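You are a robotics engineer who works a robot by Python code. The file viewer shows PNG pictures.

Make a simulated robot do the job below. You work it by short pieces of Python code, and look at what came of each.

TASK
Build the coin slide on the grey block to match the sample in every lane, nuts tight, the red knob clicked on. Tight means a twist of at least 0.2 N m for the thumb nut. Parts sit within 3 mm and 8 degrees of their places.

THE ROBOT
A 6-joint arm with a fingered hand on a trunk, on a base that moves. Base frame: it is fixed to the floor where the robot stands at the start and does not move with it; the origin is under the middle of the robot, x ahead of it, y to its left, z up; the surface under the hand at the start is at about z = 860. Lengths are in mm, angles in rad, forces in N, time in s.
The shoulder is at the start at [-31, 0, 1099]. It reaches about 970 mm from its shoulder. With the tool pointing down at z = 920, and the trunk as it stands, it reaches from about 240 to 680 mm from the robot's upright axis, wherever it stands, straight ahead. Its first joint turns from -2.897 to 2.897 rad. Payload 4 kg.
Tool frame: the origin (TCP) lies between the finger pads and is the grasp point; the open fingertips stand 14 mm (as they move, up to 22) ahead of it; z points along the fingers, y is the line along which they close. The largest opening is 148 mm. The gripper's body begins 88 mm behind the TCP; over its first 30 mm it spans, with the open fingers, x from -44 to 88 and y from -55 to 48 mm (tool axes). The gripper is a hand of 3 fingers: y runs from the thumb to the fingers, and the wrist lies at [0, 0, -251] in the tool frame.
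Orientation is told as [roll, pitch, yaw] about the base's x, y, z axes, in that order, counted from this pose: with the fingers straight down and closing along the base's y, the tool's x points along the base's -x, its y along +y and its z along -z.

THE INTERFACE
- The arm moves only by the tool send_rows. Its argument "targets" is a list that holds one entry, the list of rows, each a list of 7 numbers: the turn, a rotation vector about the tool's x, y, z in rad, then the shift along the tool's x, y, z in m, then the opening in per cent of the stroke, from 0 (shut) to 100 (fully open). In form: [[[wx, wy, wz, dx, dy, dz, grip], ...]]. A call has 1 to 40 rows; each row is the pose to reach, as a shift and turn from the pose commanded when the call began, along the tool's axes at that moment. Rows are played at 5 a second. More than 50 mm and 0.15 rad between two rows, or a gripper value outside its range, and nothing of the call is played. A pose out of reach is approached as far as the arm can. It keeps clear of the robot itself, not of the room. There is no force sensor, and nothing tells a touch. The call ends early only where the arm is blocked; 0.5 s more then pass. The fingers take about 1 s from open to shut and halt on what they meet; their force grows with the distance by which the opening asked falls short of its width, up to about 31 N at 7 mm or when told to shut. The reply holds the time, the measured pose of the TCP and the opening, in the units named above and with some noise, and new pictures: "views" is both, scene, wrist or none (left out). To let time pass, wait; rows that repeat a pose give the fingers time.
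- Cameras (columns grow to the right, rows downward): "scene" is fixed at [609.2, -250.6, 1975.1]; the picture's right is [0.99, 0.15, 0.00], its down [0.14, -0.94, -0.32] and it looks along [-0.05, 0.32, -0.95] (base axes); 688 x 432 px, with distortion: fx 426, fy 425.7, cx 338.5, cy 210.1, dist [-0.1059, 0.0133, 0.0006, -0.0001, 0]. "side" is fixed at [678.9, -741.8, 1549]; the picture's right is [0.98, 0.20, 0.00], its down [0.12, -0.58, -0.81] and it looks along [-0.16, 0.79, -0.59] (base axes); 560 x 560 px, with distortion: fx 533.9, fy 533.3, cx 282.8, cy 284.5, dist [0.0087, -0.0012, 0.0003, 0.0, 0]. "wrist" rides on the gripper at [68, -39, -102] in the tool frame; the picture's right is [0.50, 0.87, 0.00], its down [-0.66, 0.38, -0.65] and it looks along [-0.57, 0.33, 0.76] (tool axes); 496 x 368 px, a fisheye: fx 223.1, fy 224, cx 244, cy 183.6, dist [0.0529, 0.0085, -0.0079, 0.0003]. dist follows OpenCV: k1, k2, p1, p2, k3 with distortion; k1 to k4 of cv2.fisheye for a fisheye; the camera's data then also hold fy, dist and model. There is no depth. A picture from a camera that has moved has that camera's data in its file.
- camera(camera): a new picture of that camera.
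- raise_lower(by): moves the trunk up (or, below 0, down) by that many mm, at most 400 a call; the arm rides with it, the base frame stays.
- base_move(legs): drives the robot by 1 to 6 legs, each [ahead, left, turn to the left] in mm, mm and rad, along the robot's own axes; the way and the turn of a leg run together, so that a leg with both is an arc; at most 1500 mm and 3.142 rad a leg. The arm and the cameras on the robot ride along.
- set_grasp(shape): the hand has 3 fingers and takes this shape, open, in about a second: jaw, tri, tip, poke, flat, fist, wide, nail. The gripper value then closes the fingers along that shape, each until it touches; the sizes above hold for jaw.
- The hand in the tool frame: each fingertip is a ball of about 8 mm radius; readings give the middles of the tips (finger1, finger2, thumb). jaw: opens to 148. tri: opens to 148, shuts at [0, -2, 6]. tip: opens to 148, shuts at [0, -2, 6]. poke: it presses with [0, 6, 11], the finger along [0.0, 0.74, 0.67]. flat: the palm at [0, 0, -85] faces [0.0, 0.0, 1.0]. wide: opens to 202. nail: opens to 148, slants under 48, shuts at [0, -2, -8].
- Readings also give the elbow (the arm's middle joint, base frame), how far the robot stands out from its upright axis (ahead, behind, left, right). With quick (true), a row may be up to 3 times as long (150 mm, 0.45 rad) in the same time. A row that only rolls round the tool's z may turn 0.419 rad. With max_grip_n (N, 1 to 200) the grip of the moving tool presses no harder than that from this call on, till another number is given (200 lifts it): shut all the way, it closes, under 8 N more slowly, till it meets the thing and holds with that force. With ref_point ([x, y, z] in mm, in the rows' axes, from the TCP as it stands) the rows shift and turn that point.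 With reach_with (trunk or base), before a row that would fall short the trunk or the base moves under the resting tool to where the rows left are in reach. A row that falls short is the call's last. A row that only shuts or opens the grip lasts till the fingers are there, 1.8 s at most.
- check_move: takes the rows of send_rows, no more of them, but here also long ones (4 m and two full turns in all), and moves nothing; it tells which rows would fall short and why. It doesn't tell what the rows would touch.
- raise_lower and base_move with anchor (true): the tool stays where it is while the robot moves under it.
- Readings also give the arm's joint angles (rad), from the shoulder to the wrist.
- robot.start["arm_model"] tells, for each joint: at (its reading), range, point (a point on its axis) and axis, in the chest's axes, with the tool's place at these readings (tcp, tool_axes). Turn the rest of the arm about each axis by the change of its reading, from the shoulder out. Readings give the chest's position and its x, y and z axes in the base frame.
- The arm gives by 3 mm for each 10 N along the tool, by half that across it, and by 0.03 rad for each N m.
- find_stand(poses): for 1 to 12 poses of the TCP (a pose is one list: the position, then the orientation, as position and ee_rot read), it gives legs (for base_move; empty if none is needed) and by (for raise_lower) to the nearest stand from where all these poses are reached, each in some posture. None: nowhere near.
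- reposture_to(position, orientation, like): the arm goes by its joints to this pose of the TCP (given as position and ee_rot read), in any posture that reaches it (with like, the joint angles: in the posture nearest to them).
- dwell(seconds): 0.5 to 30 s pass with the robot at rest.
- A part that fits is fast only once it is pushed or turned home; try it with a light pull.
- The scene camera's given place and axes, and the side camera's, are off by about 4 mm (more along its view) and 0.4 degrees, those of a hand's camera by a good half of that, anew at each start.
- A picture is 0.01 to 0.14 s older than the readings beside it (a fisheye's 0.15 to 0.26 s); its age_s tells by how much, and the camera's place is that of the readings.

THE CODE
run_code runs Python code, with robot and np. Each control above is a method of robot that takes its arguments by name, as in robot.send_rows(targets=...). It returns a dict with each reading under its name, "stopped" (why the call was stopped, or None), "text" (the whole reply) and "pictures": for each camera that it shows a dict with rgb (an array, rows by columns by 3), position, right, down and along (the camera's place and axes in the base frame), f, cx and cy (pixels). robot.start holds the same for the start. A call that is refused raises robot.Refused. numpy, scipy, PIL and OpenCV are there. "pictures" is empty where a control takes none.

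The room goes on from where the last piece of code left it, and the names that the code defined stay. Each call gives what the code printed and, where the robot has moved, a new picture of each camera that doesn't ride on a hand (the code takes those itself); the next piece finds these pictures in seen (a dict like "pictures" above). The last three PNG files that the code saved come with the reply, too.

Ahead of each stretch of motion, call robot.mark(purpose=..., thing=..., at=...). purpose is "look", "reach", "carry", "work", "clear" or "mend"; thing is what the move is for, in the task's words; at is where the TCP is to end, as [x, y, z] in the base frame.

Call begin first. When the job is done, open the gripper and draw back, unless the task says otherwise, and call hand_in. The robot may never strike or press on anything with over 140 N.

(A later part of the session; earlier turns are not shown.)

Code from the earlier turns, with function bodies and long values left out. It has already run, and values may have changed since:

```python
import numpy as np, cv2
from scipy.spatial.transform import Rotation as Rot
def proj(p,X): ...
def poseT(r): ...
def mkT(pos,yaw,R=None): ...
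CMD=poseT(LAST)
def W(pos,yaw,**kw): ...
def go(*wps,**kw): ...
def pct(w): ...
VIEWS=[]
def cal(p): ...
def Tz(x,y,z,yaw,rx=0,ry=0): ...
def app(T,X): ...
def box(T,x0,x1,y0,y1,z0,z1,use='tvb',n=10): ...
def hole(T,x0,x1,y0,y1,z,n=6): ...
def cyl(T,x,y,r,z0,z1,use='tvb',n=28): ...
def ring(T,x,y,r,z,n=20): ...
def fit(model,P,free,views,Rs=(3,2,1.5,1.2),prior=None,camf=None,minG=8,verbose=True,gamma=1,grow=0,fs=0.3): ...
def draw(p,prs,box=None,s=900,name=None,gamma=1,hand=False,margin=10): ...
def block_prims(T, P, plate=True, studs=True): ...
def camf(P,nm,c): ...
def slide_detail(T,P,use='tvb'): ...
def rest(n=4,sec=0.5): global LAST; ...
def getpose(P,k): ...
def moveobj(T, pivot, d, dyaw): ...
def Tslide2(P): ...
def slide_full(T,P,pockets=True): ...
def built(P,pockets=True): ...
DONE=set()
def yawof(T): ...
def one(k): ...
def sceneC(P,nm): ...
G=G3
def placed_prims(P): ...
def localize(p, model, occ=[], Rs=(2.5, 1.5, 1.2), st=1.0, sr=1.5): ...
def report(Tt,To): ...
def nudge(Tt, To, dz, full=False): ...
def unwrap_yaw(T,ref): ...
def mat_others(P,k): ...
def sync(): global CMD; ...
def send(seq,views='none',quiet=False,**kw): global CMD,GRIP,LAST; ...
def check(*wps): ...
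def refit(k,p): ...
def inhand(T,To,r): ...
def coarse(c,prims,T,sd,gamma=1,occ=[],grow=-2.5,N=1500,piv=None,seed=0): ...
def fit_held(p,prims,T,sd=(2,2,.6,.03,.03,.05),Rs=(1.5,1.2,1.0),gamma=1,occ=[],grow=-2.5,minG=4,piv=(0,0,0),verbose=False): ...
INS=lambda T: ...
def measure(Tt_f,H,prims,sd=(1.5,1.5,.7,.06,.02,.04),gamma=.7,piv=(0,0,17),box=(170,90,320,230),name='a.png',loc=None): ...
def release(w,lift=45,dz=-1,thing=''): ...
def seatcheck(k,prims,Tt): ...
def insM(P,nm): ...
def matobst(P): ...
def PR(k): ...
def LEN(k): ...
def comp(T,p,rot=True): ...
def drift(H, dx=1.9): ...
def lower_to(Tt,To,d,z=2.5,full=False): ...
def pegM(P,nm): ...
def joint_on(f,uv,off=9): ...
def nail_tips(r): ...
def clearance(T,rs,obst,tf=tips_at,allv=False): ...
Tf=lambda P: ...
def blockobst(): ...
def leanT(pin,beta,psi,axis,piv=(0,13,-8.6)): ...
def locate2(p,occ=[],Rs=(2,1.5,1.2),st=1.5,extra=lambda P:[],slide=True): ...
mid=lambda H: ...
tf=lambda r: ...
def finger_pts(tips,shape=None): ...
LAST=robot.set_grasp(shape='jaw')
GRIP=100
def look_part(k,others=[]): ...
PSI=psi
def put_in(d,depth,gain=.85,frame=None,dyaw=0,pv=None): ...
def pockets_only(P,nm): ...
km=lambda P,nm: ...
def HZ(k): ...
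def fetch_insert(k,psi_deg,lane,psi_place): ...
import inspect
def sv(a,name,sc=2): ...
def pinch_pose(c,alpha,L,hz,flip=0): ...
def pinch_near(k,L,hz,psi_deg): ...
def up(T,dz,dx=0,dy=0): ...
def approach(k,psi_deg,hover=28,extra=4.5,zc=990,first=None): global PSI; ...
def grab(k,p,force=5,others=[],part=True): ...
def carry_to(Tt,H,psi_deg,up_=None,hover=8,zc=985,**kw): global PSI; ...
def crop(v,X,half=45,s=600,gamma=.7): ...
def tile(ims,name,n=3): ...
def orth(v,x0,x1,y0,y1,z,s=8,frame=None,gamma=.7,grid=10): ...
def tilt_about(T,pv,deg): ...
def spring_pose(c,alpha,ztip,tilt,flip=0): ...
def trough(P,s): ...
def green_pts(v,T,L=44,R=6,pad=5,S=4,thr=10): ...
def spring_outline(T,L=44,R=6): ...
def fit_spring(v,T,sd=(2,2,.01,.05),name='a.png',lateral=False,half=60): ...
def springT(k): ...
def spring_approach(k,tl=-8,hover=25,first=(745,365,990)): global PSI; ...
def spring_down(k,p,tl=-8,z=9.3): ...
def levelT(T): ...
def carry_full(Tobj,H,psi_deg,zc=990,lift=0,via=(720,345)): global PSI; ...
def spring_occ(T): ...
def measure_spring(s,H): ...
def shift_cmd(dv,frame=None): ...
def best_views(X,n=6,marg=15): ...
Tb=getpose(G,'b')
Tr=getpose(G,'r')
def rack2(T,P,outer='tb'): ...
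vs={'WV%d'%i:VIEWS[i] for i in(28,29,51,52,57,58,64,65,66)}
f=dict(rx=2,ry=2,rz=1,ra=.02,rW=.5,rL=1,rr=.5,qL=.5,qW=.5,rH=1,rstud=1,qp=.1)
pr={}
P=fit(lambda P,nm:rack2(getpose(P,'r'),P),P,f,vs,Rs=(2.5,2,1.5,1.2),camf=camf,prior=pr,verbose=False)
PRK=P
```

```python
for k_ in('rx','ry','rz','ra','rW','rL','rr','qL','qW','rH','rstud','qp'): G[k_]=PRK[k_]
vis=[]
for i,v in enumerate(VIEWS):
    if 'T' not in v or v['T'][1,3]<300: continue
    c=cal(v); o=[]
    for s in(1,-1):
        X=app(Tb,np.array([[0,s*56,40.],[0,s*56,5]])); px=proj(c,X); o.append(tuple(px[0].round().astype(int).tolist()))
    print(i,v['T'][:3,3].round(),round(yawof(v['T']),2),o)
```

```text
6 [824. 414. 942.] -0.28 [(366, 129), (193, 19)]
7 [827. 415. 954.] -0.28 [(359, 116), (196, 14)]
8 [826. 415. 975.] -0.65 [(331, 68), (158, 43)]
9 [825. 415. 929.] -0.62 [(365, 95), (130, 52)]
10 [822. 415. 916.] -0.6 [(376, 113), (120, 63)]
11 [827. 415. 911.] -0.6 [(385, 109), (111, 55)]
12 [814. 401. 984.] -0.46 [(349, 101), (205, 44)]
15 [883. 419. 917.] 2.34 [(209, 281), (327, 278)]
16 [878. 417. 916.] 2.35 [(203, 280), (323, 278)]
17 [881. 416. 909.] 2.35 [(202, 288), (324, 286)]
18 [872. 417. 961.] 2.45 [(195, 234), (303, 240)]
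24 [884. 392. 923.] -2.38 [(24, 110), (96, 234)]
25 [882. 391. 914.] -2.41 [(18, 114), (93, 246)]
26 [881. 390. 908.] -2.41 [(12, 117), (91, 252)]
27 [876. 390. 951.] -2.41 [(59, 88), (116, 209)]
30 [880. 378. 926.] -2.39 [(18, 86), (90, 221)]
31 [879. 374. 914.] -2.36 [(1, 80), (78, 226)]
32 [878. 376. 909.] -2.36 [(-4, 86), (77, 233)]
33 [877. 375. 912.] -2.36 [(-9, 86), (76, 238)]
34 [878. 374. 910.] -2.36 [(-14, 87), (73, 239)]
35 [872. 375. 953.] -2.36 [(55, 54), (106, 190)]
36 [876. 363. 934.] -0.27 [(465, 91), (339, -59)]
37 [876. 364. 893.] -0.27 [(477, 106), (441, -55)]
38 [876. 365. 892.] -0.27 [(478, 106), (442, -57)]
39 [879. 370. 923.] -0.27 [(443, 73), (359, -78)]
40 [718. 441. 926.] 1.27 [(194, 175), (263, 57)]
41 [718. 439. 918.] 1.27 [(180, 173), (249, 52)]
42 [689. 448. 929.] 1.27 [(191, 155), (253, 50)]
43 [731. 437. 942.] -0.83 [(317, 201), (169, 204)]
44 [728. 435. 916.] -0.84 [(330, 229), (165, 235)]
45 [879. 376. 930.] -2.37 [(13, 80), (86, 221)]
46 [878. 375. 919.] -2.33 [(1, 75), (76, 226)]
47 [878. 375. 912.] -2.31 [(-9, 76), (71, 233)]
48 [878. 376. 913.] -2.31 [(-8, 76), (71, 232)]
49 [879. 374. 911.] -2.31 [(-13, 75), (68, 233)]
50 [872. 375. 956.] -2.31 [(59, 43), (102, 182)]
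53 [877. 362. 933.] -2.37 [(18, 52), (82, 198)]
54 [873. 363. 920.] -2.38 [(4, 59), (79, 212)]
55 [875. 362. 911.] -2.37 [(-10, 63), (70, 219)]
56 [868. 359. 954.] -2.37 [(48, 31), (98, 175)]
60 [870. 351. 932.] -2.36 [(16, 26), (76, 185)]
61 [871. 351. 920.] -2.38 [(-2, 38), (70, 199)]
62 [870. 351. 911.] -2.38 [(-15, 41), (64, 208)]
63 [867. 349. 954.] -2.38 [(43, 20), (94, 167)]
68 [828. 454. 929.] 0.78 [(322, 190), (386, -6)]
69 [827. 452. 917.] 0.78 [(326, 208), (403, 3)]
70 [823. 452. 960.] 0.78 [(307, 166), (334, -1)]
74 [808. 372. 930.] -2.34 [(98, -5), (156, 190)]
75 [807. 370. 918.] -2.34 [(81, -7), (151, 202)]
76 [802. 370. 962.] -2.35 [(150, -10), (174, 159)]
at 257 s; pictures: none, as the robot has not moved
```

```python
idx=[11,12,15,18,26,27,35,40,41,43,44,50,56,63,68,69,70,74,75,76]
P=dict(G); P.update(t1x=0.,t1y=55.9,t2x=0.,t2y=-55.9,tr1=2.5,tr2=2.9,tz=26.,tr3=2.1,bzs=43.8)
def stud_prims(T,P,n=14):
    o=[]
    for j in(1,2):
        x,y=P['t%dx'%j],P['t%dy'%j]
        o+=[cyl(T,x,y,P['tr1'],0.5,P['tz']-1,'v',n),cyl(T,x,y,P['tr2'],P['tz']+1,P['bzs']-1.5,'v',n),ring(T,x,y,P['tr3'],P['bzs'],12)]
    return o
vs={'WV%d'%i:VIEWS[i] for i in idx}
f=dict(t1x=.5,t1y=.5,t2x=.5,t2y=.5,tr1=.4,tr2=.4,tr3=.4,bzs=.7); pr={}
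for n in vs:
    for i in range(6): P['%s_%d'%(n,i)]=0; f['%s_%d'%(n,i)]=1.2 if i<3 else 2; pr['%s_%d'%(n,i)]=0
    for k_,sd_ in(('s2x',.6),('s2y',.4),('s2a',.003)): P[n+k_]=G[k_]; f[n+k_]=sd_; pr[n+k_]=G[k_]
def mdl(P,nm):
    Q=dict(P); Q.update({k_:P[nm+k_] for k_ in('s2x','s2y','s2a')}); T=getpose(P,'b')
    return slide_full(Tslide2(Q),Q,False)+block_prims(T,P,studs=False)+stud_prims(T,P)
import time; t0=time.time()
# per-view first
for n,v in vs.items():
    ff={k_:f[k_] for k_ in f if k_.startswith(n+'_') or k_.startswith(n+'s2')}
    P=fit(mdl,P,ff,{n:v},Rs=(3,2,1.5),camf=camf,prior={k_:pr[k_] for k_ in ff},verbose=False)
    print(n,np.round([P['%s_%d'%(n,i)] for i in range(6)],1),round(P[n+'s2x'],2),round(P[n+'s2y'],2),round(P[n+'s2a'],4))
print(time.time()-t0)
ff={k_:f[k_] for k_ in f if k_[0]!='W'}
P=fit(lambda P,nm:stud_prims(getpose(P,'b'),P,30),P,ff,vs,Rs=(2,1.5,1.2),camf=camf,verbose=False,minG=5)
print({k_:round(float(P[k_]),2) for k_ in ff},time.time()-t0); PST=P
```

```text
WV11 [ 0.1 -0.2 -0.3  1.2 -0.6 -1.1] 62.83 0.72 0.0016
WV12 [ 0.3  0.2 -0.5 -0.2  1.7  0.6] 62.8 0.62 0.0024
WV15 [ 0.1 -0.1  0.4  0.8  0.2  1.6] 62.62 0.62 0.0032
WV18 [ 1.4  0.8 -0.7  0.4  1.5  0.2] 63.39 0.74 0.0029
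WV26 [ 1.6  0.   0.1  2.6  1.2 -1.7] 62.98 0.48 0.0014
WV27 [ 0.8 -0.2  0.6  0.6 -0.7 -1.6] 63.82 0.64 0.0015
WV35 [ 1.7 -0.1 -0.6  0.9  3.8 -3. ] 62.75 0.42 0.0022
WV40 [-0.9 -0.1  0.3  0.  -0.3 -0.1] 62.15 0.03 0.0027
WV41 [-0.3 -0.3  0.4 -3.4 -1.6 -0.7] 61.95 -0.07 0.002
WV43 [-0.3  0.3  0.4  2.5  0.4 -1.4] 62.0 0.25 0.0019
WV44 [-0.5  0.4  0.   0.9  0.9  0.3] 61.9 0.26 0.0018
WV50 [ 1.6  0.6  0.2  1.5  2.9 -2.6] 63.01 0.47 0.0022
WV56 [ 1.3  0.3  0.1  1.9  5.2 -1.9] 62.86 0.48 0.0031
WV63 [ 1.1  0.9  0.4  1.5  0.8 -1.4] 62.95 0.47 0.0031
WV68 [ 1.6 -0.5 -0.3 -0.7  0.8  2.9] 62.95 0.41 0.0059
WV69 [ 1.3 -1.   0.4 -1.  -2.4 -1.3] 63.0 -0.27 0.005
WV70 [ 1.3 -0.4  0.5  1.9  0.4  1.4] 62.87 0.44 0.0052
WV74 [ 0.2  0.2 -0.8  0.1  2.5 -2.3] 62.93 0.48 0.0027
WV75 [ 0.7  0.7 -0.6  1.6  3.6 -1.6] 63.01 0.33 0.0017
WV76 [ 0.1  0.1  0.4  1.5  1.4 -0.8] 62.85 0.42 0.0049
9.540034532546997
{'t1x': -0.01, 't1y': 55.77, 't2x': 0.28, 't2y': -56.8, 'tr1': 2.65, 'tr2': 2.87, 'tr3': 2.0, 'bzs': 42.55} 11.532423734664917
at 257 s; pictures: none, as the robot has not moved
```

```python
RK=lambda T:rack2(T,G)
def rack_tool(Tr,ztip=-1.0,off=9.0):
    a=np.arctan2(Tr[1,0],Tr[0,0]); return mkT(app(Tr,np.array([[off,0,ztip+6]]))[0],a-np.pi/2),a-np.pi/2
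Tr=getpose(G,'r'); Tg,psi=rack_tool(Tr); ob={a:b for a,b in matobst(G).items() if a!='rack'}
print(np.degrees(psi),Tg[:3,3],clearance(Tg,[44.5,37,33],ob,allv=True))
bo=blockobst(); bo['springs']=[box(trough(G,s),-22,22,-6,6,0,11) for s in(1,-1)]
for h in(6,8,10,12):
    T_,_=rack_tool(Tb@Tz(0,0,G['rH']+h,0)); print(h,clearance(T_,[41,35],bo,allv=True)[:3])
pg=Tg[:3,3]; y0=unwrap_yaw(CMD,PSI); f=lambda t:y0+(psi-y0)*t
wp=[W([752,335,992],f(.25),b=60,g=pct(73)),W([pg[0],pg[1]+70,988],f(.92),b=50),dict(T=up(Tg,50),b=18),dict(T=up(Tg,25),v=16)]
check(*wp); robot.mark(purpose='reach',thing='rack',at=pg.tolist()); go(*wp,quiet=True); PSI=psi
Wp=rest(); To=fit_held(Wp,RK,Tr,sd=(1.5,1.5,1,.002,.002,.01),grow=0); report(Tr,To)
draw(cal(Wp),RK(To),(100,30,400,260),900,'a.png')
```

```text
-91.69777188560556 [749.27  14.04 885.45] [(65.1, 'O2', 'T', 3, 44.5), (77.0, 'B3', 'T', 18, 44.5), (104.6, 'D3', 'T', 18, 44.5), (148.8, 'F', 'T', 18, 44.5), (178.6, 'D2', 'T', 18, 44.5)]
6 [(-4.5, 'springs', 'F1', 0, 41.0), (0.6, 'rims', 'F2', 0, 41.0), (5.6, 'slide', 'F1', 0, 41.0)]
8 [(-2.7, 'springs', 'F1', 0, 41.0), (2.6, 'rims', 'F2', 0, 41.0), (7.6, 'slide', 'F1', 0, 41.0)]
10 [(-0.9, 'springs', 'F1', 0, 41.0), (4.6, 'rims', 'F2', 0, 41.0), (9.6, 'slide', 'F1', 0, 41.0)]
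12 [(1.0, 'springs', 'F1', 0, 41.0), (6.6, 'rims', 'F2', 0, 41.0), (11.6, 'slide', 'F1', 0, 41.0)]
rest pos [748.03  15.79 910.37] rot [   -5.33    -1.11 -1601.85] dev [-1.25  1.75 -0.09] [-1.   5.4 -1.4] w 72.3 [[38.0, 22.1, 5.7], [-37.7, 22.6, 6.8], [0.0, -43.7, 6.5]]
part in target frame [-0.15 -0.01 -0.31] roll,pitch,yaw mrad [-2. -0. -1.]
at 261 s; pictures: scene, side, a.png
```

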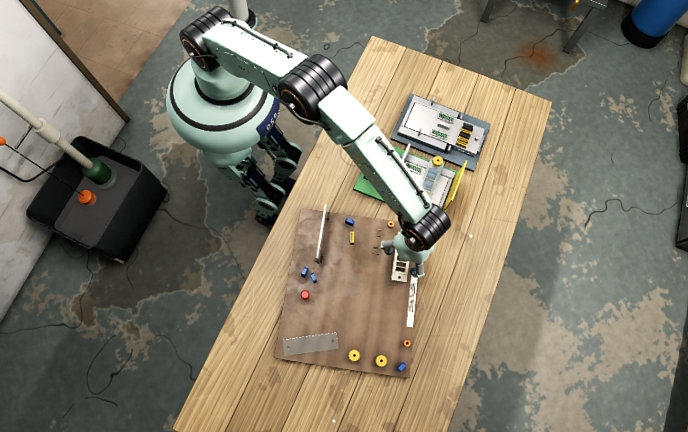

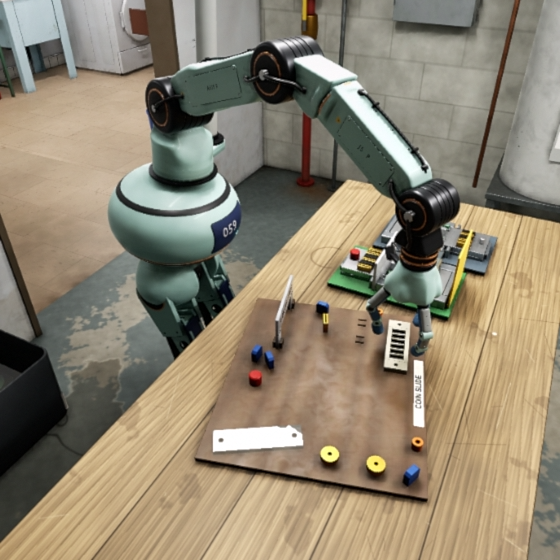

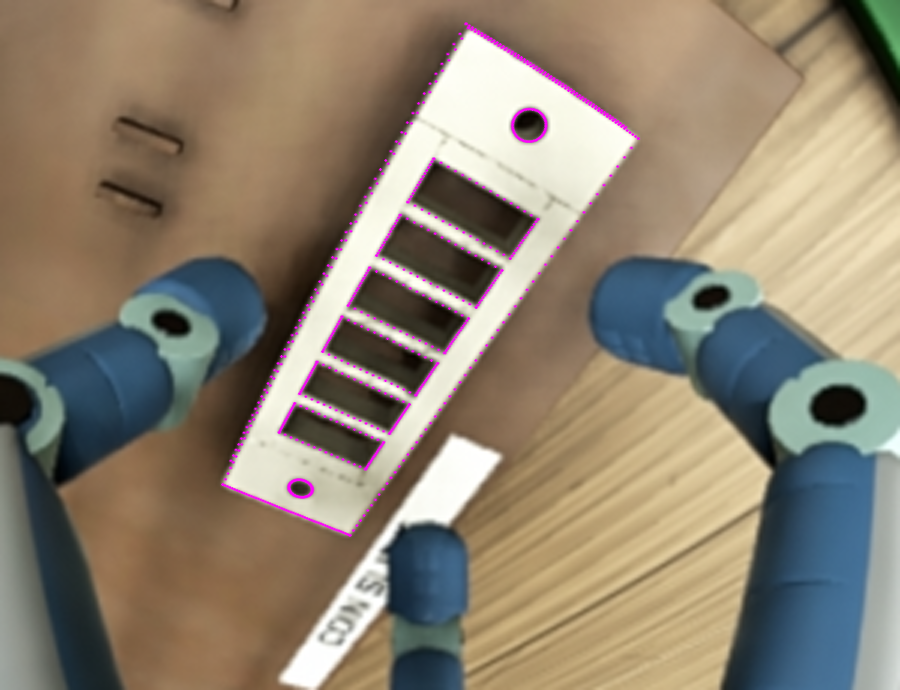

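```python
Tr=levelT(To); Tg,psi=rack_tool(Tr,ztip=-1.4)
T1=comp(Tg,Wp); T1[2,3]=Tg[2,3]-0.3
go(dict(T=up(T1,10),v=9,b=4),dict(T=T1,v=4),quiet=True)
q=rest(); To=fit_held(q,RK,Tr,sd=(1.5,1.5,1,.003,.003,.01),grow=0); report(Tr,To); inhand(q['T'],To,q['r'])
draw(cal(q),RK(To),(100,30,400,260),900,'a.png')
bo=blockobst(); bo['springs']=[box(trough(G,s),-22,22,-6,6,0,11) for s in(1,-1)]
for h in(2,4,6,8,10):
    T_,_=rack_tool(Tb@Tz(0,0,G['rH']+h,np.pi),-1.4); print(h,clearance(T_,[40,35],bo,allv=True)[:3])
```

```text
rest pos [749.92  11.54 884.34] rot [    4.98     0.68 -1600.86] dev [-0.45 -0.73 -0.1 ] [-0.4  0.4 -0.6] w 72.3 [[38.0, 22.1, 5.7], [-37.7, 22.6, 6.8], [0.0, -43.7, 6.5]]
part in target frame [-0.56 -0.29 -0.25] roll,pitch,yaw mrad [-5. -1.  0.]
tips in part frame F1,F2,T [[32.5, 35.9, -1.0], [33.1, -39.8, -2.5], [-33.2, -2.2, -2.3]]
2 [(-3.2, 'fin', 'T', 3, 40.0), (1.2, 'slide', 'F1', 0, 40.0), (5.4, 'block', 'F1', 0, 40.0)]
4 [(-2.5, 'fin', 'T', 2, 40.0), (3.2, 'slide', 'F1', 0, 40.0), (6.9, 'block', 'F1', 0, 40.0)]
6 [(-1.8, 'fin', 'T', 2, 40.0), (5.2, 'slide', 'F1', 0, 40.0), (8.5, 'block', 'F2', 0, 40.0)]
8 [(-1.2, 'fin', 'T', 1, 40.0), (7.2, 'slide', 'F1', 0, 40.0), (10.2, 'block', 'F1', 0, 40.0)]
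10 [(-0.4, 'fin', 'T', 0, 40.0), (9.2, 'slide', 'F1', 0, 40.0), (11.9, 'block', 'F2', 0, 40.0)]
at 263 s; pictures: scene, side, a.png
```

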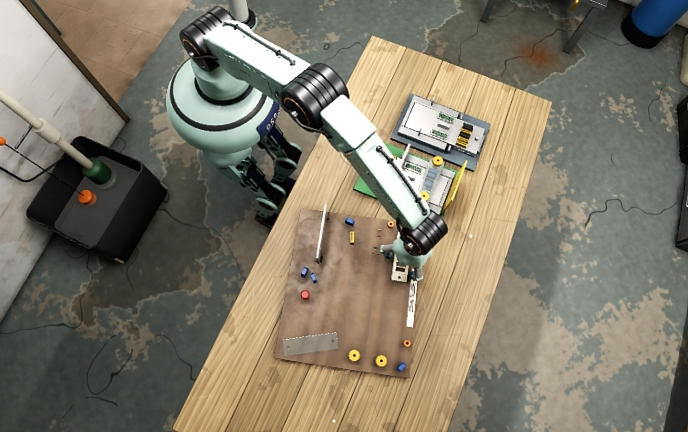

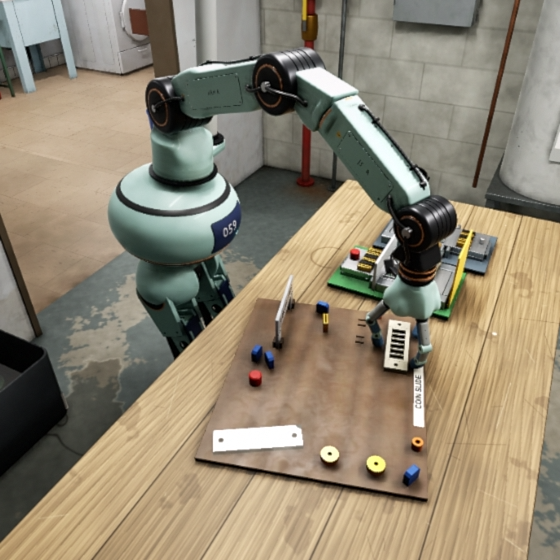

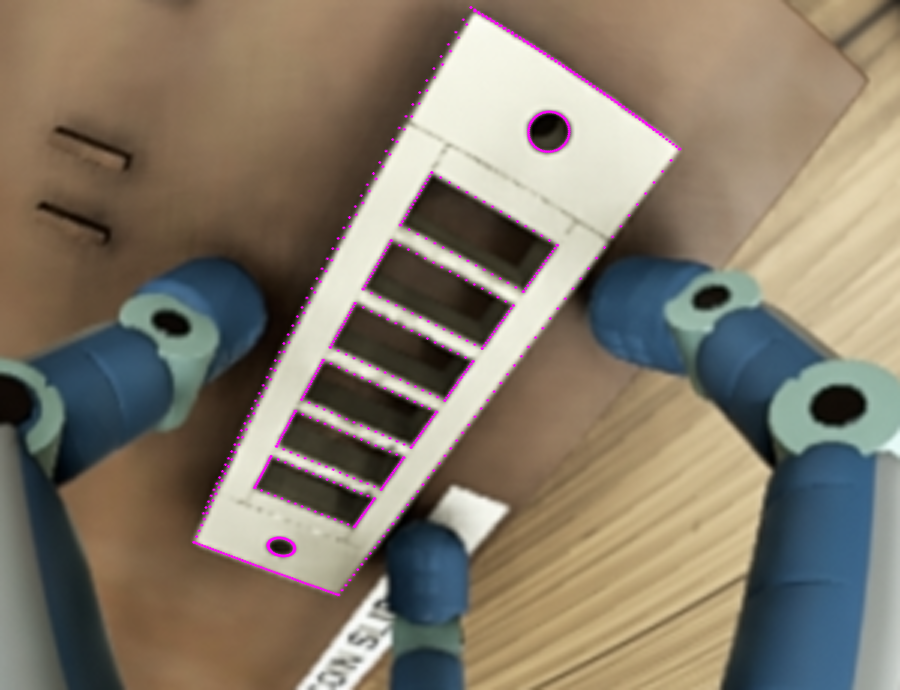

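```python
T1=shift_cmd([-1.5,2.2,-0.9],Tr)
send([(T1,GRIP),(T1,GRIP),(T1,pct(46)),(T1,pct(46)),(T1,pct(46))],max_grip_n=6)
Tpl=rack_tool(Tb@Tz(0,0,G['rH']+10,0),-2.5)[0]
robot.mark(purpose='carry',thing='rack',at=Tpl[:3,3].tolist())
H=np.linalg.inv(poseT(LAST))@To
go(dict(T=up(CMD,9),v=4,b=3),dict(T=up(CMD,26),v=10),quiet=True)
q3=rest(); To3=fit_held(q3,RK,q3['T']@H,sd=(2.5,2.5,2,.03,.06,.06),grow=-3); report(q3['T']@H,To3); inhand(q3['T'],To3,q3['r'])
draw(cal(q3),RK(To3),(100,30,400,260),900,'a.png')
```

```text
t 264.7 pos [748.1, 14.2, 882.8] dev [-0.83 -0.32 -0.74] w 52.7 tips [[26.5, 16.9, 5.3], [-26.6, 16.7, 4.9], [-0.2, -34.7, 5.4]]
rest pos [747.29  13.5  909.27] rot [    4.71     0.21 -1601.4 ] dev [-1.64 -1.02 -0.27] [-0.9  0.6 -1.2] w 53.3 [[27.3, 14.0, 5.5], [-27.2, 15.8, 5.1], [0.5, -35.3, 5.4]]
part in target frame [-1.08 -0.19 -1.14] roll,pitch,yaw mrad [-11. -30.   6.]
tips in part frame F1,F2,T [[23.8, 27.8, -1.7], [25.2, -26.7, -2.2], [-25.7, 1.3, -0.7]]
at 267 s; pictures: scene, side, a.png
```

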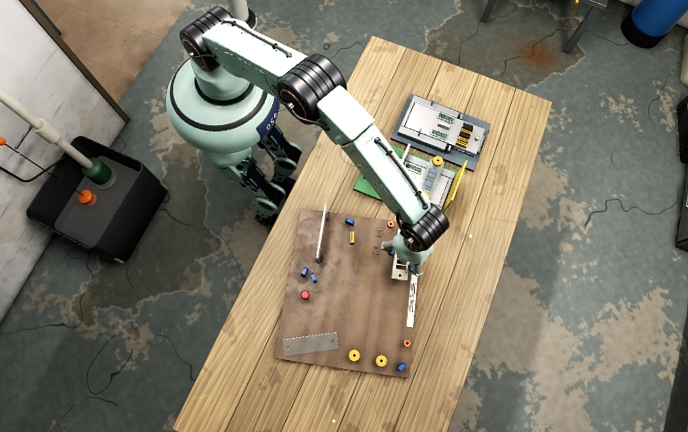

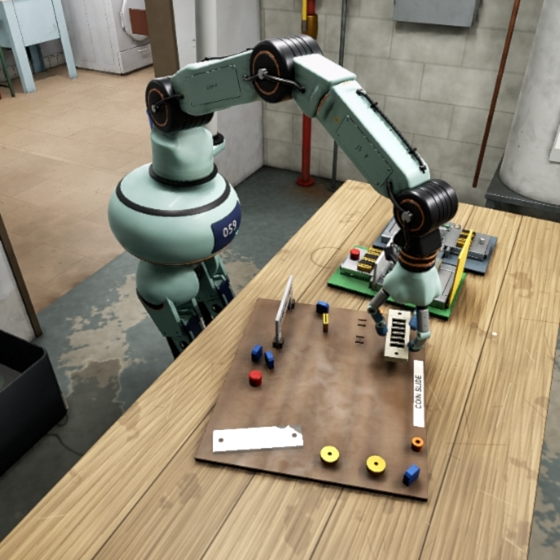

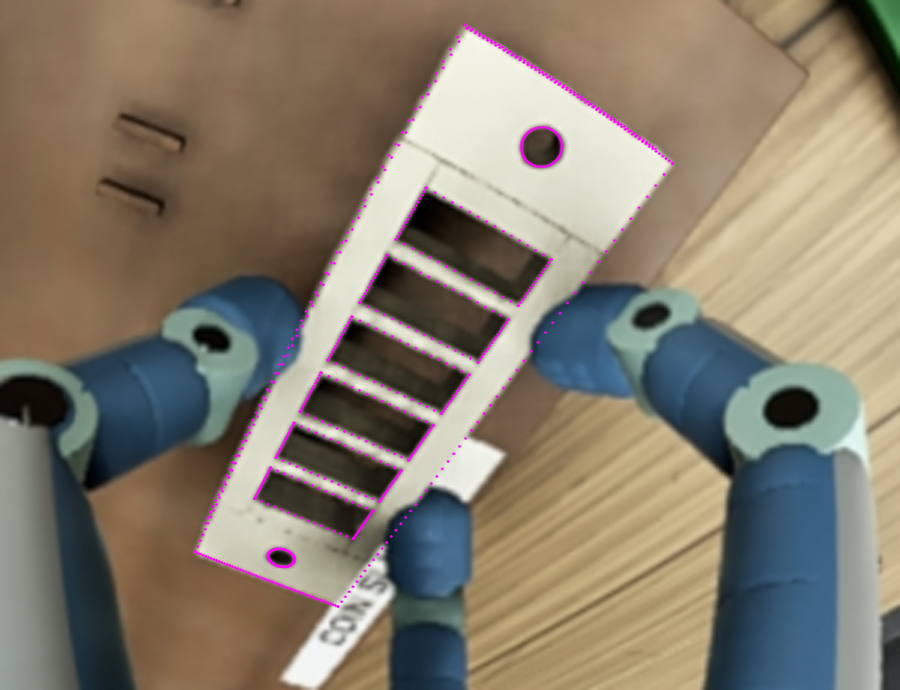

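```python
H=np.linalg.inv(q3['T'])@To3
def carry_full(Tobj,H,psi_deg,zc=990,lift=0,via=(720,345),pre=(-5,0,42),vmax=42,vend=14):
    global PSI
    c=[Tobj@Tz(0,0,0,f)@np.linalg.inv(H) for f in(0,np.pi)]; psi0=np.radians(psi_deg)
    ds=[(yawof(T)-psi0+np.pi)%(2*np.pi)-np.pi for T in c]; i=int(np.argmin(np.abs(ds))); Th=c[i]; psi=psi0+ds[i]
    p0=CMD[:3,3].copy(); y0=unwrap_yaw(CMD,PSI)
    def mid(pos,t):
        T=np.eye(4); T[:3,:3]=Rot.from_euler('z',(psi-y0)*t).as_matrix()@CMD[:3,:3]; T[:3,3]=pos; return T
    wp=([dict(T=up(CMD,10),v=5,b=4),dict(T=up(CMD,lift),v=14,b=10)] if lift else [])
    wp+=[dict(T=mid([p0[0]+(via[0]-p0[0])*.03,p0[1]+8,zc],.08),v=min(28,vmax),b=25),dict(T=mid([via[0],via[1],zc+8],.78),b=70,v=vmax),dict(T=up(Th,pre[2],pre[0],pre[1]),b=22,v=vmax),dict(T=Th,v=vend)]
    check(*wp); go(*wp,quiet=True); PSI=psi
carry_full(Tb@Tz(27,-4,62,0),H,-106,via=(750,310),pre=(-3,-12,25),vmax=32,vend=12); DONE.add('rack')
def springs_occ(): return spring_occ(trough(G,1)@Tz(0,0,6,0))+spring_occ(trough(G,-1)@Tz(0,0,6,0))
p0=rest(); To=fit_held(p0,RK,p0['T']@H,sd=(1,1,1,.02,.03,.02),grow=-3); report(p0['T']@H,To); H=np.linalg.inv(p0['T'])@To
p,u=locate2(p0,RK(To)[:1]+springs_occ()); To=p['T']@H; report(Tb,To)
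draw(cal(p),RK(To)+built(G),(90,10,410,270),1200,'a.png',gamma=1.2)
```

```text
rest pos [799.45 414.46 959.28] rot [  -27.81    15.72 -1849.69] dev [-0.43  1.26 -0.01] [ 0.   1.1 -0.4] w 53.3 [[27.3, 14.0, 5.5], [-27.2, 15.8, 5.1], [0.5, -35.3, 5.4]]
part in target frame [ 0.1  -0.26 -0.4 ] roll,pitch,yaw mrad [-3. 12. -2.]
view shift [-0.06  0.2   0.82 -0.16  1.   -1.45] slide 62.4 0.37 0.0037
part in target frame [26.22 -2.97 62.43] roll,pitch,yaw mrad [-4. 14. -4.]
at 271 s; pictures: scene, side, a.png
```

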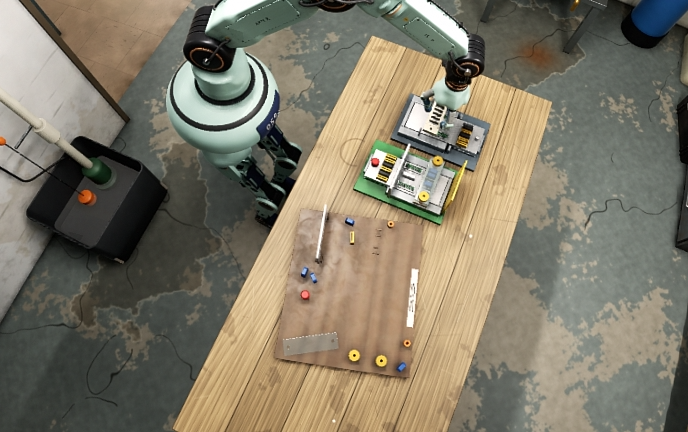

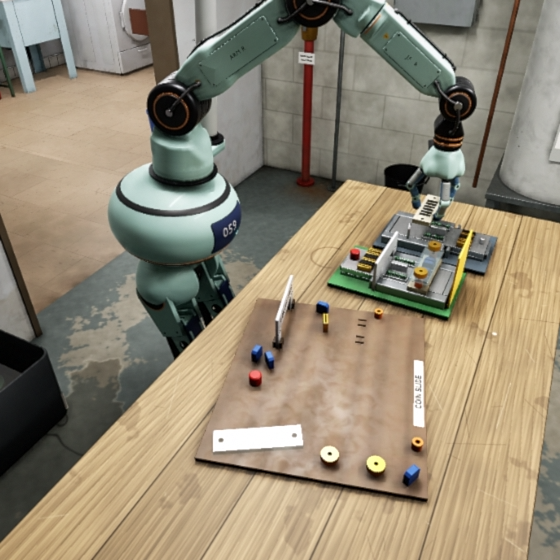

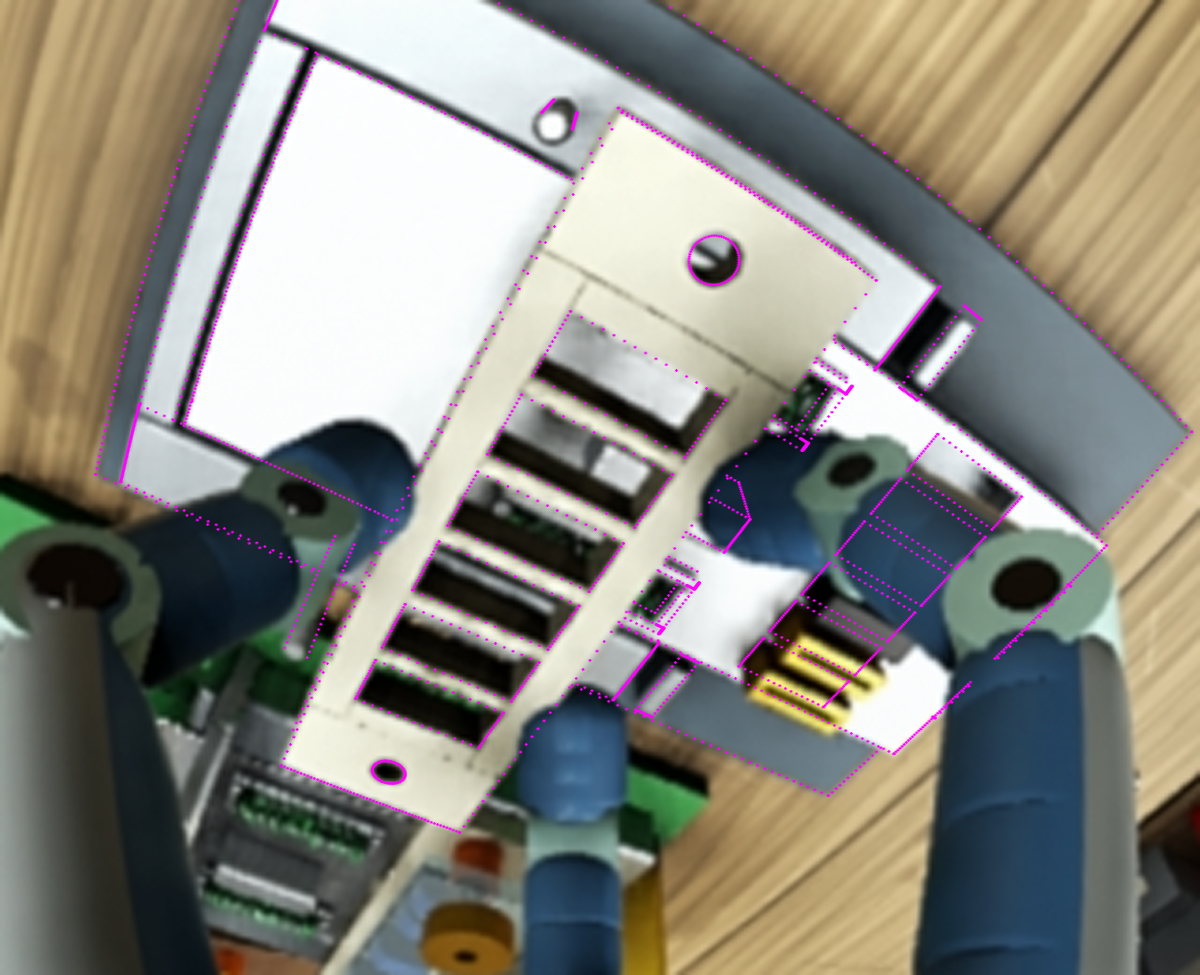

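```python
pA=p
tile([orth(pA,-8,8,s*56-8,s*56+8,43.6,36,frame=Tb,gamma=1.3,grid=2) for s in(1,-1)]+[orth(pA,-8,8,s*56-8,s*56+8,0,36,frame=To,gamma=1.3,grid=2) for s in(1,-1)],'a.png',2)
```

```text
at 271 s; pictures: a.png
```

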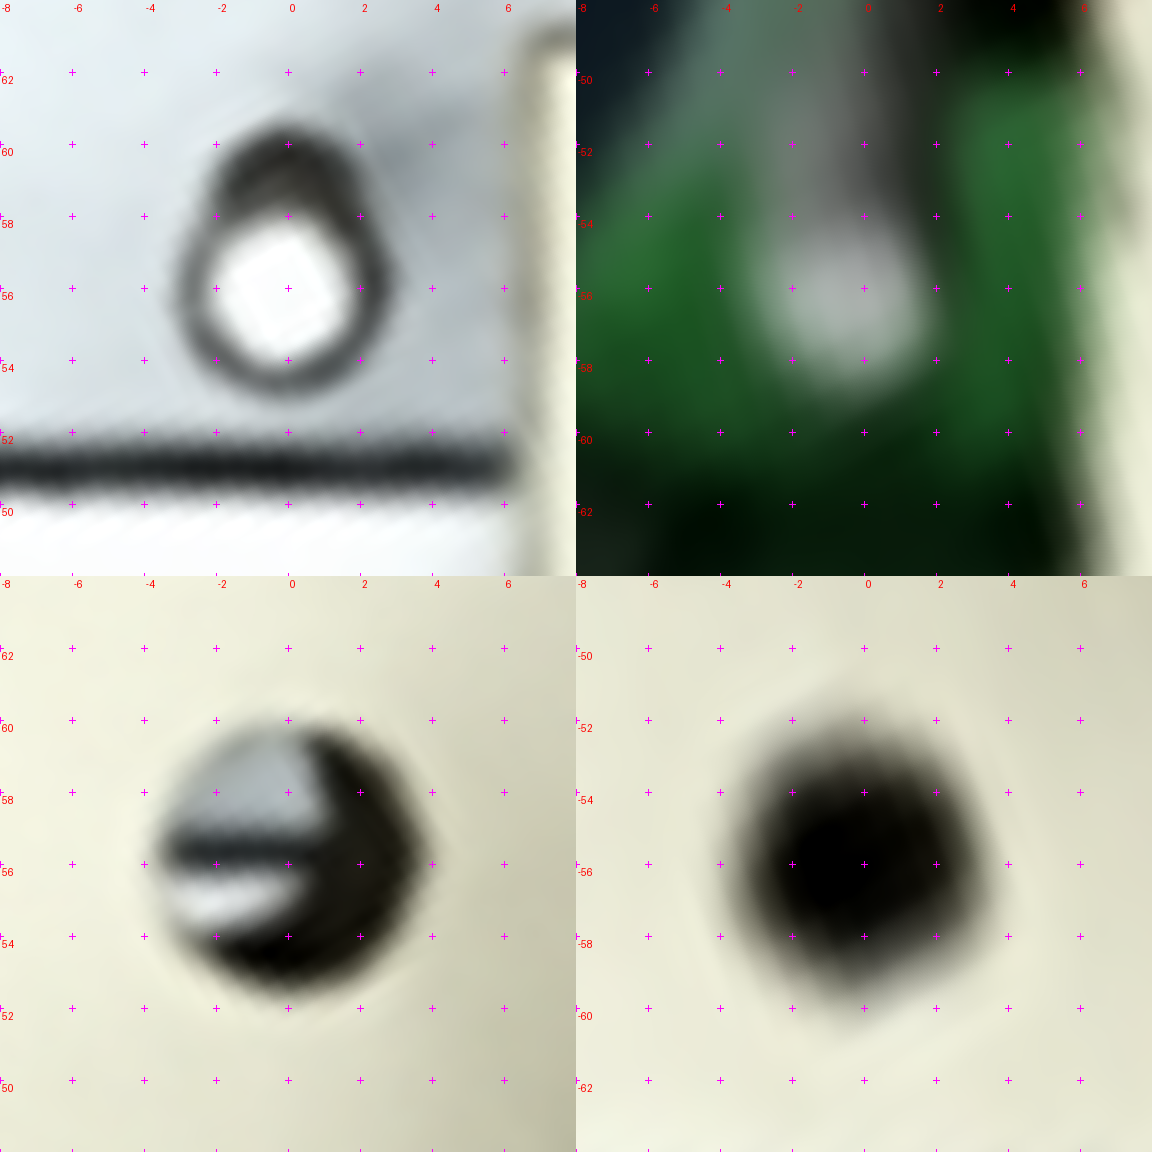

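```python
Tstud=Tb@Tz(-0.3,-0.1,0,-0.001)
d,e=report(Tstud,To)
T1=nudge(Tstud,To,56.8-d[2],full=True)
go(dict(T=up(T1,4),v=7,b=3),dict(T=T1,v=2.5),quiet=True)
def measure_rack(H,prims=None,sd=(.7,.7,.7,.015,.02,.01),name='a.png'):
    prims=prims or RK
    p0=rest(); To=fit_held(p0,prims,p0['T']@H,sd=sd,grow=-3); print('slip',end=' '); report(p0['T']@H,To); H=np.linalg.inv(p0['T'])@To
    p,u=locate2(p0,prims(To)[:1]+springs_occ()); To=p['T']@H; d,e=report(Tstud,To)
    hb=app(np.linalg.inv(Tstud)@To,np.array([[0,56,-G['rH']],[0,-56,-G['rH']]])); print('hole bottoms',hb)
    draw(cal(p),prims(To)+built(G),(90,10,410,270),1100,name,gamma=1.2)
    return p,To,d,e,H
p,To,d,e,H=measure_rack(H)
tile([orth(p,-8,8,48,64,43.6,36,frame=Tstud,gamma=1.,grid=2)],'b.png')
```

```text
part in target frame [26.53 -2.84 62.43] roll,pitch,yaw mrad [-4. 14. -3.]
rest pos [775.3  423.61 952.93] rot [  -19.36    19.05 -1849.91] dev [ 0.23  0.48 -0.87] [ 1.   6.2 -3.8] w 53.3 [[27.3, 14.0, 5.5], [-27.2, 15.8, 5.1], [0.5, -35.3, 5.4]]
slip part in target frame [ 0.01 -0.02 -0.1 ] roll,pitch,yaw mrad [-3.  1.  1.]
view shift [-0.42  1.55  0.82 -0.7  -0.27 -1.86] slide 62.32 1.29 0.0024
part in target frame [ 0.14  0.65 55.88] roll,pitch,yaw mrad [-3.  5. -3.]
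hole bottoms [[  0.27  56.62  45.41]
 [ -0.09 -55.38  45.8 ]]
at 274 s; pictures: scene, side, a.png, b.png
```

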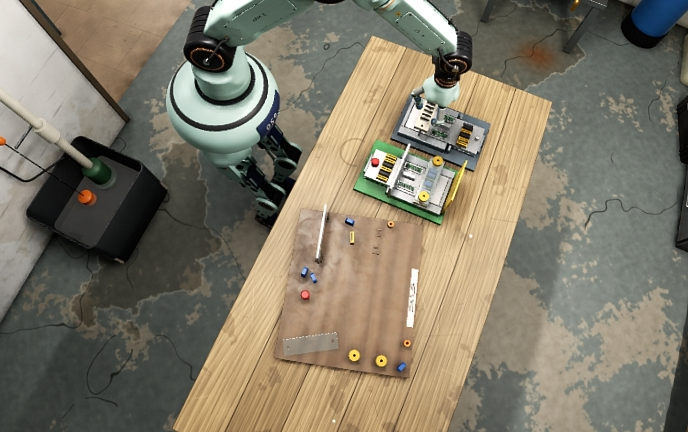

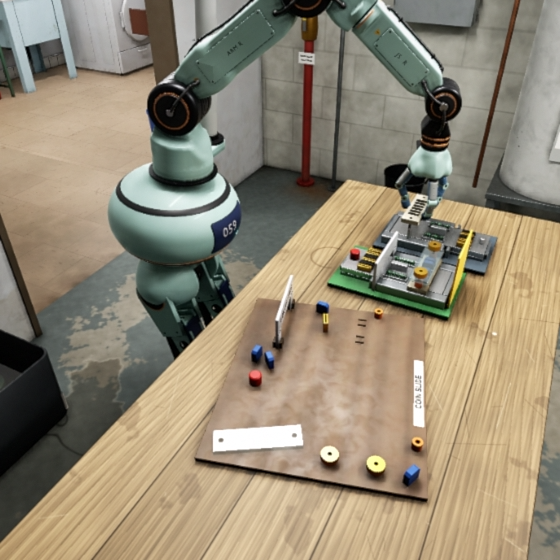

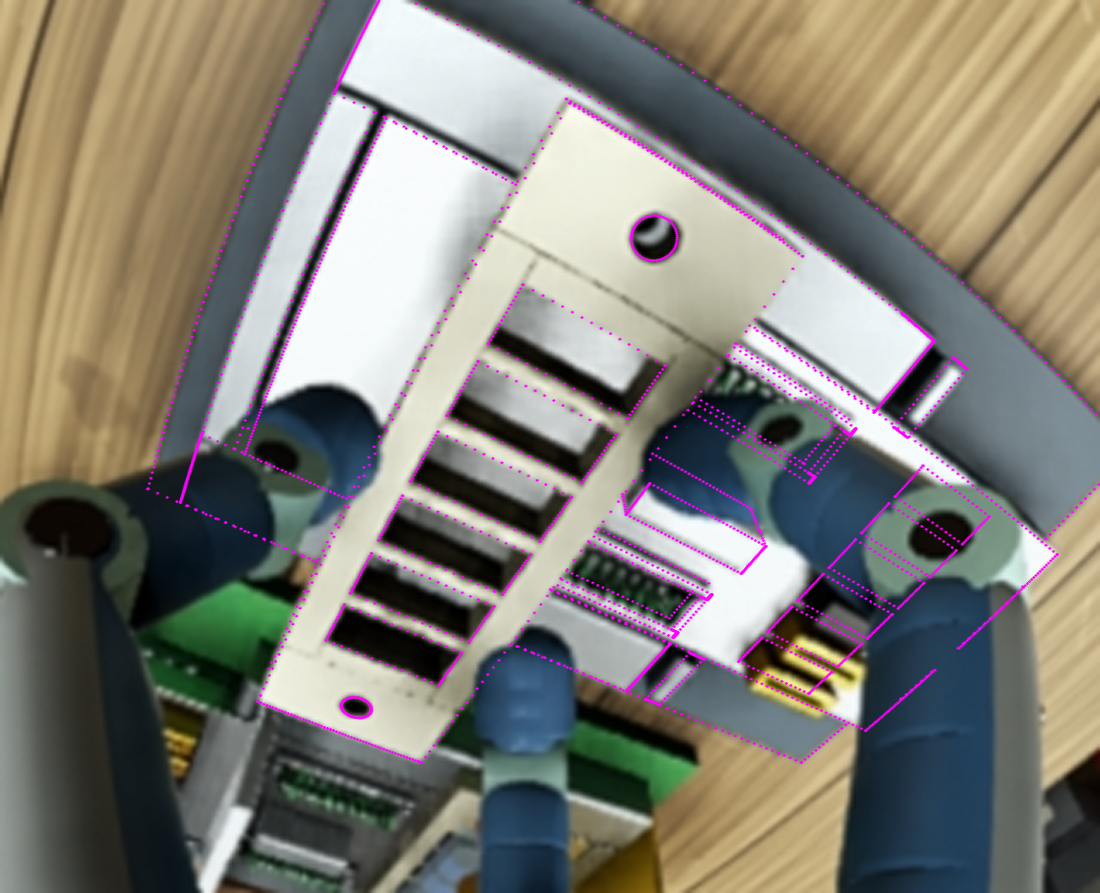

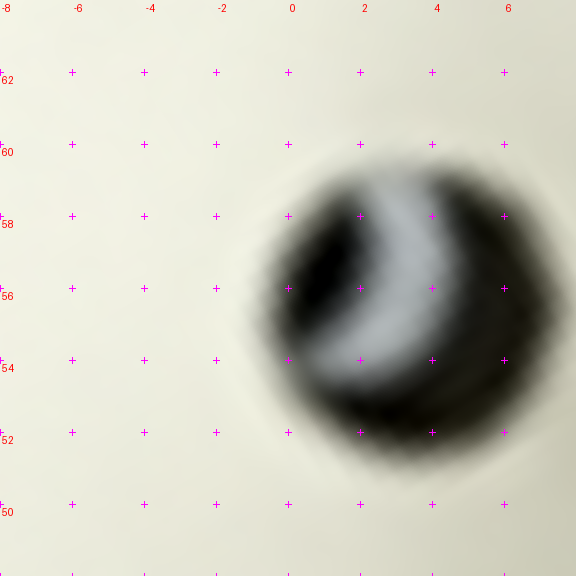

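```python
T1=moveobj(CMD,To[:3,3],Tb[:3,:3]@[-0.35,0.15,-0.6],0.002)
go(dict(T=T1,v=1,b=.2),dict(T=up(T1,-6.5),v=1.8),quiet=True)
p,To,d,e,H=measure_rack(H,sd=(1,1,1.5,.03,.04,.015))
```

```text
rest pos [775.   423.3  947.25] rot [  -14.21    22.   -1843.51] dev [ 0.22 -0.09  0.55] [2.4 0.5 0.5] w 53.3 [[27.3, 14.0, 5.5], [-27.2, 15.8, 5.1], [0.5, -35.3, 5.4]]
slip part in target frame [-0.04 -0.25 -0.05] roll,pitch,yaw mrad [ -2. -16.  -4.]
view shift [ 0.12  2.28 -0.14 -0.58 -0.25 -2.01] slide 62.35 1.31 0.0031
part in target frame [ 0.25  0.83 49.14] roll,pitch,yaw mrad [ -3. -16.  -1.]
hole bottoms [[  0.48  56.8   38.7 ]
 [  0.35 -55.2   39.03]]
at 276 s; pictures: scene, side, a.png
```

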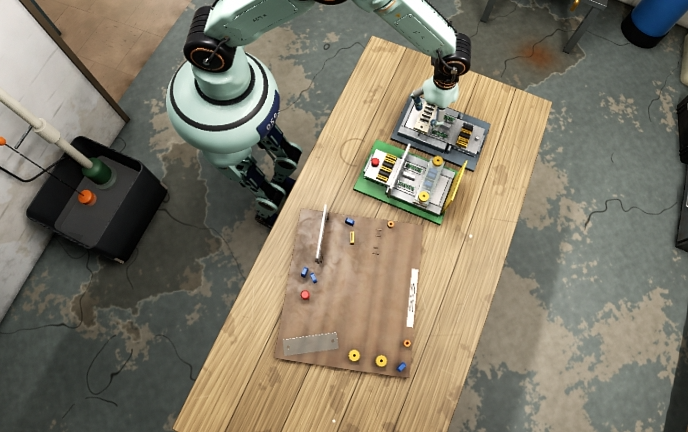

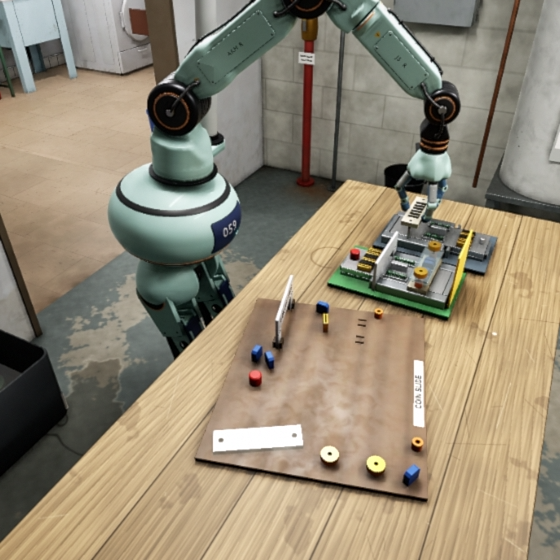

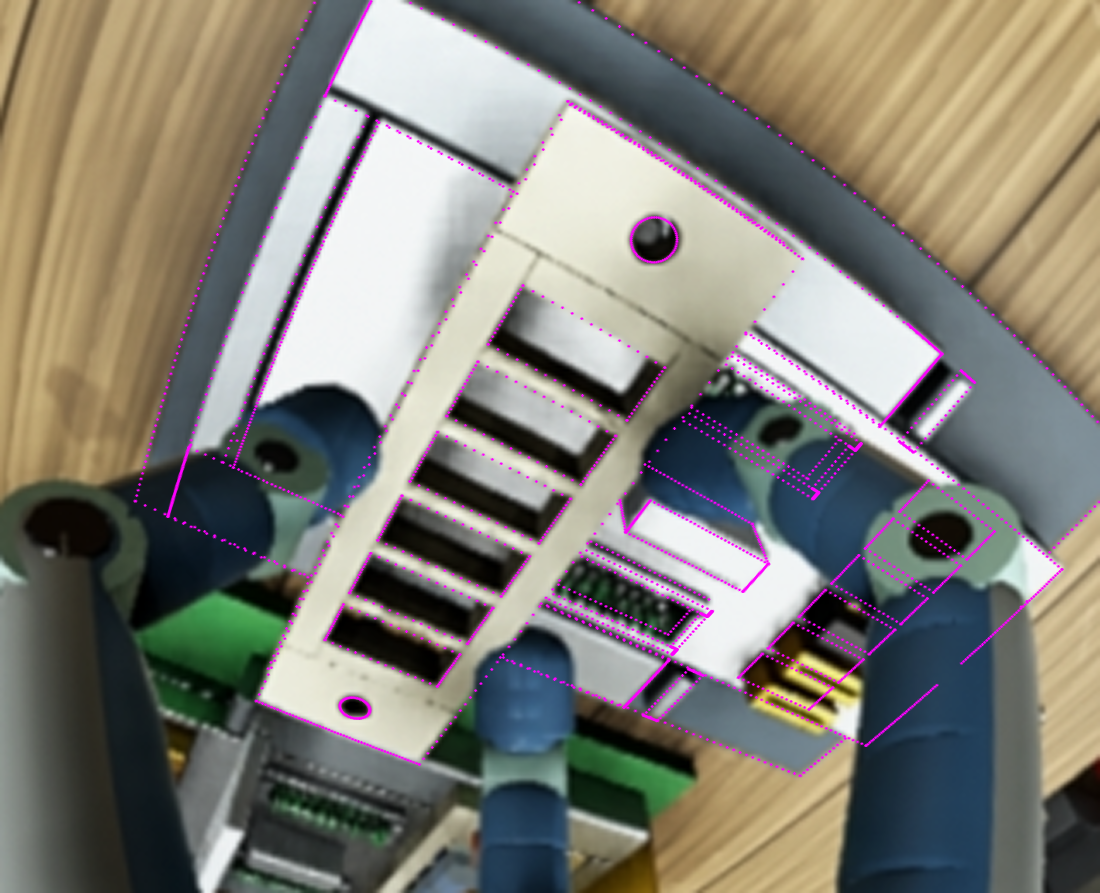

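```python
go(dict(T=up(CMD,-14),v=4,b=2),dict(T=up(CMD,20.3-d[2]),v=4),quiet=True)
p,To,d,e,H=measure_rack(H,sd=(1,1,1.5,.03,.04,.015))
bo=blockobst(); bo['springs']=[box(trough(G,s),-22,22,-6,6,0,11) for s in(1,-1)]
print(clearance(p['T'],[39.5,35,31],bo,allv=True))
```

```text
rest pos [774.54 423.83 917.36] rot [  -14.43    21.55 -1845.06] dev [-0.24  0.44 -0.5 ] [ 2.   0.8 -1. ] w 53.3 [[27.3, 14.0, 5.5], [-27.2, 15.8, 5.1], [0.5, -35.3, 5.4]]
slip part in target frame [-0.03  0.17 -0.01] roll,pitch,yaw mrad [ 0. -3.  3.]
view shift [ 0.07  0.9   0.44 -0.85  1.23 -0.97] slide 62.47 0.66 0.0028
part in target frame [-0.05  0.05 19.83] roll,pitch,yaw mrad [ -4. -17.   1.]
hole bottoms [[  0.05  56.01   9.35]
 [  0.19 -55.99   9.75]]
[(-2.3, 'springs', 'F2', 0, 39.5), (2.6, 'rims', 'F2', 0, 39.5), (7.6, 'slide', 'F2', 0, 39.5), (11.2, 'block', 'F2', 0, 39.5), (16.8, 'fin', 'F2', 0, 31.0)]
at 279 s; pictures: scene, side, a.png
```

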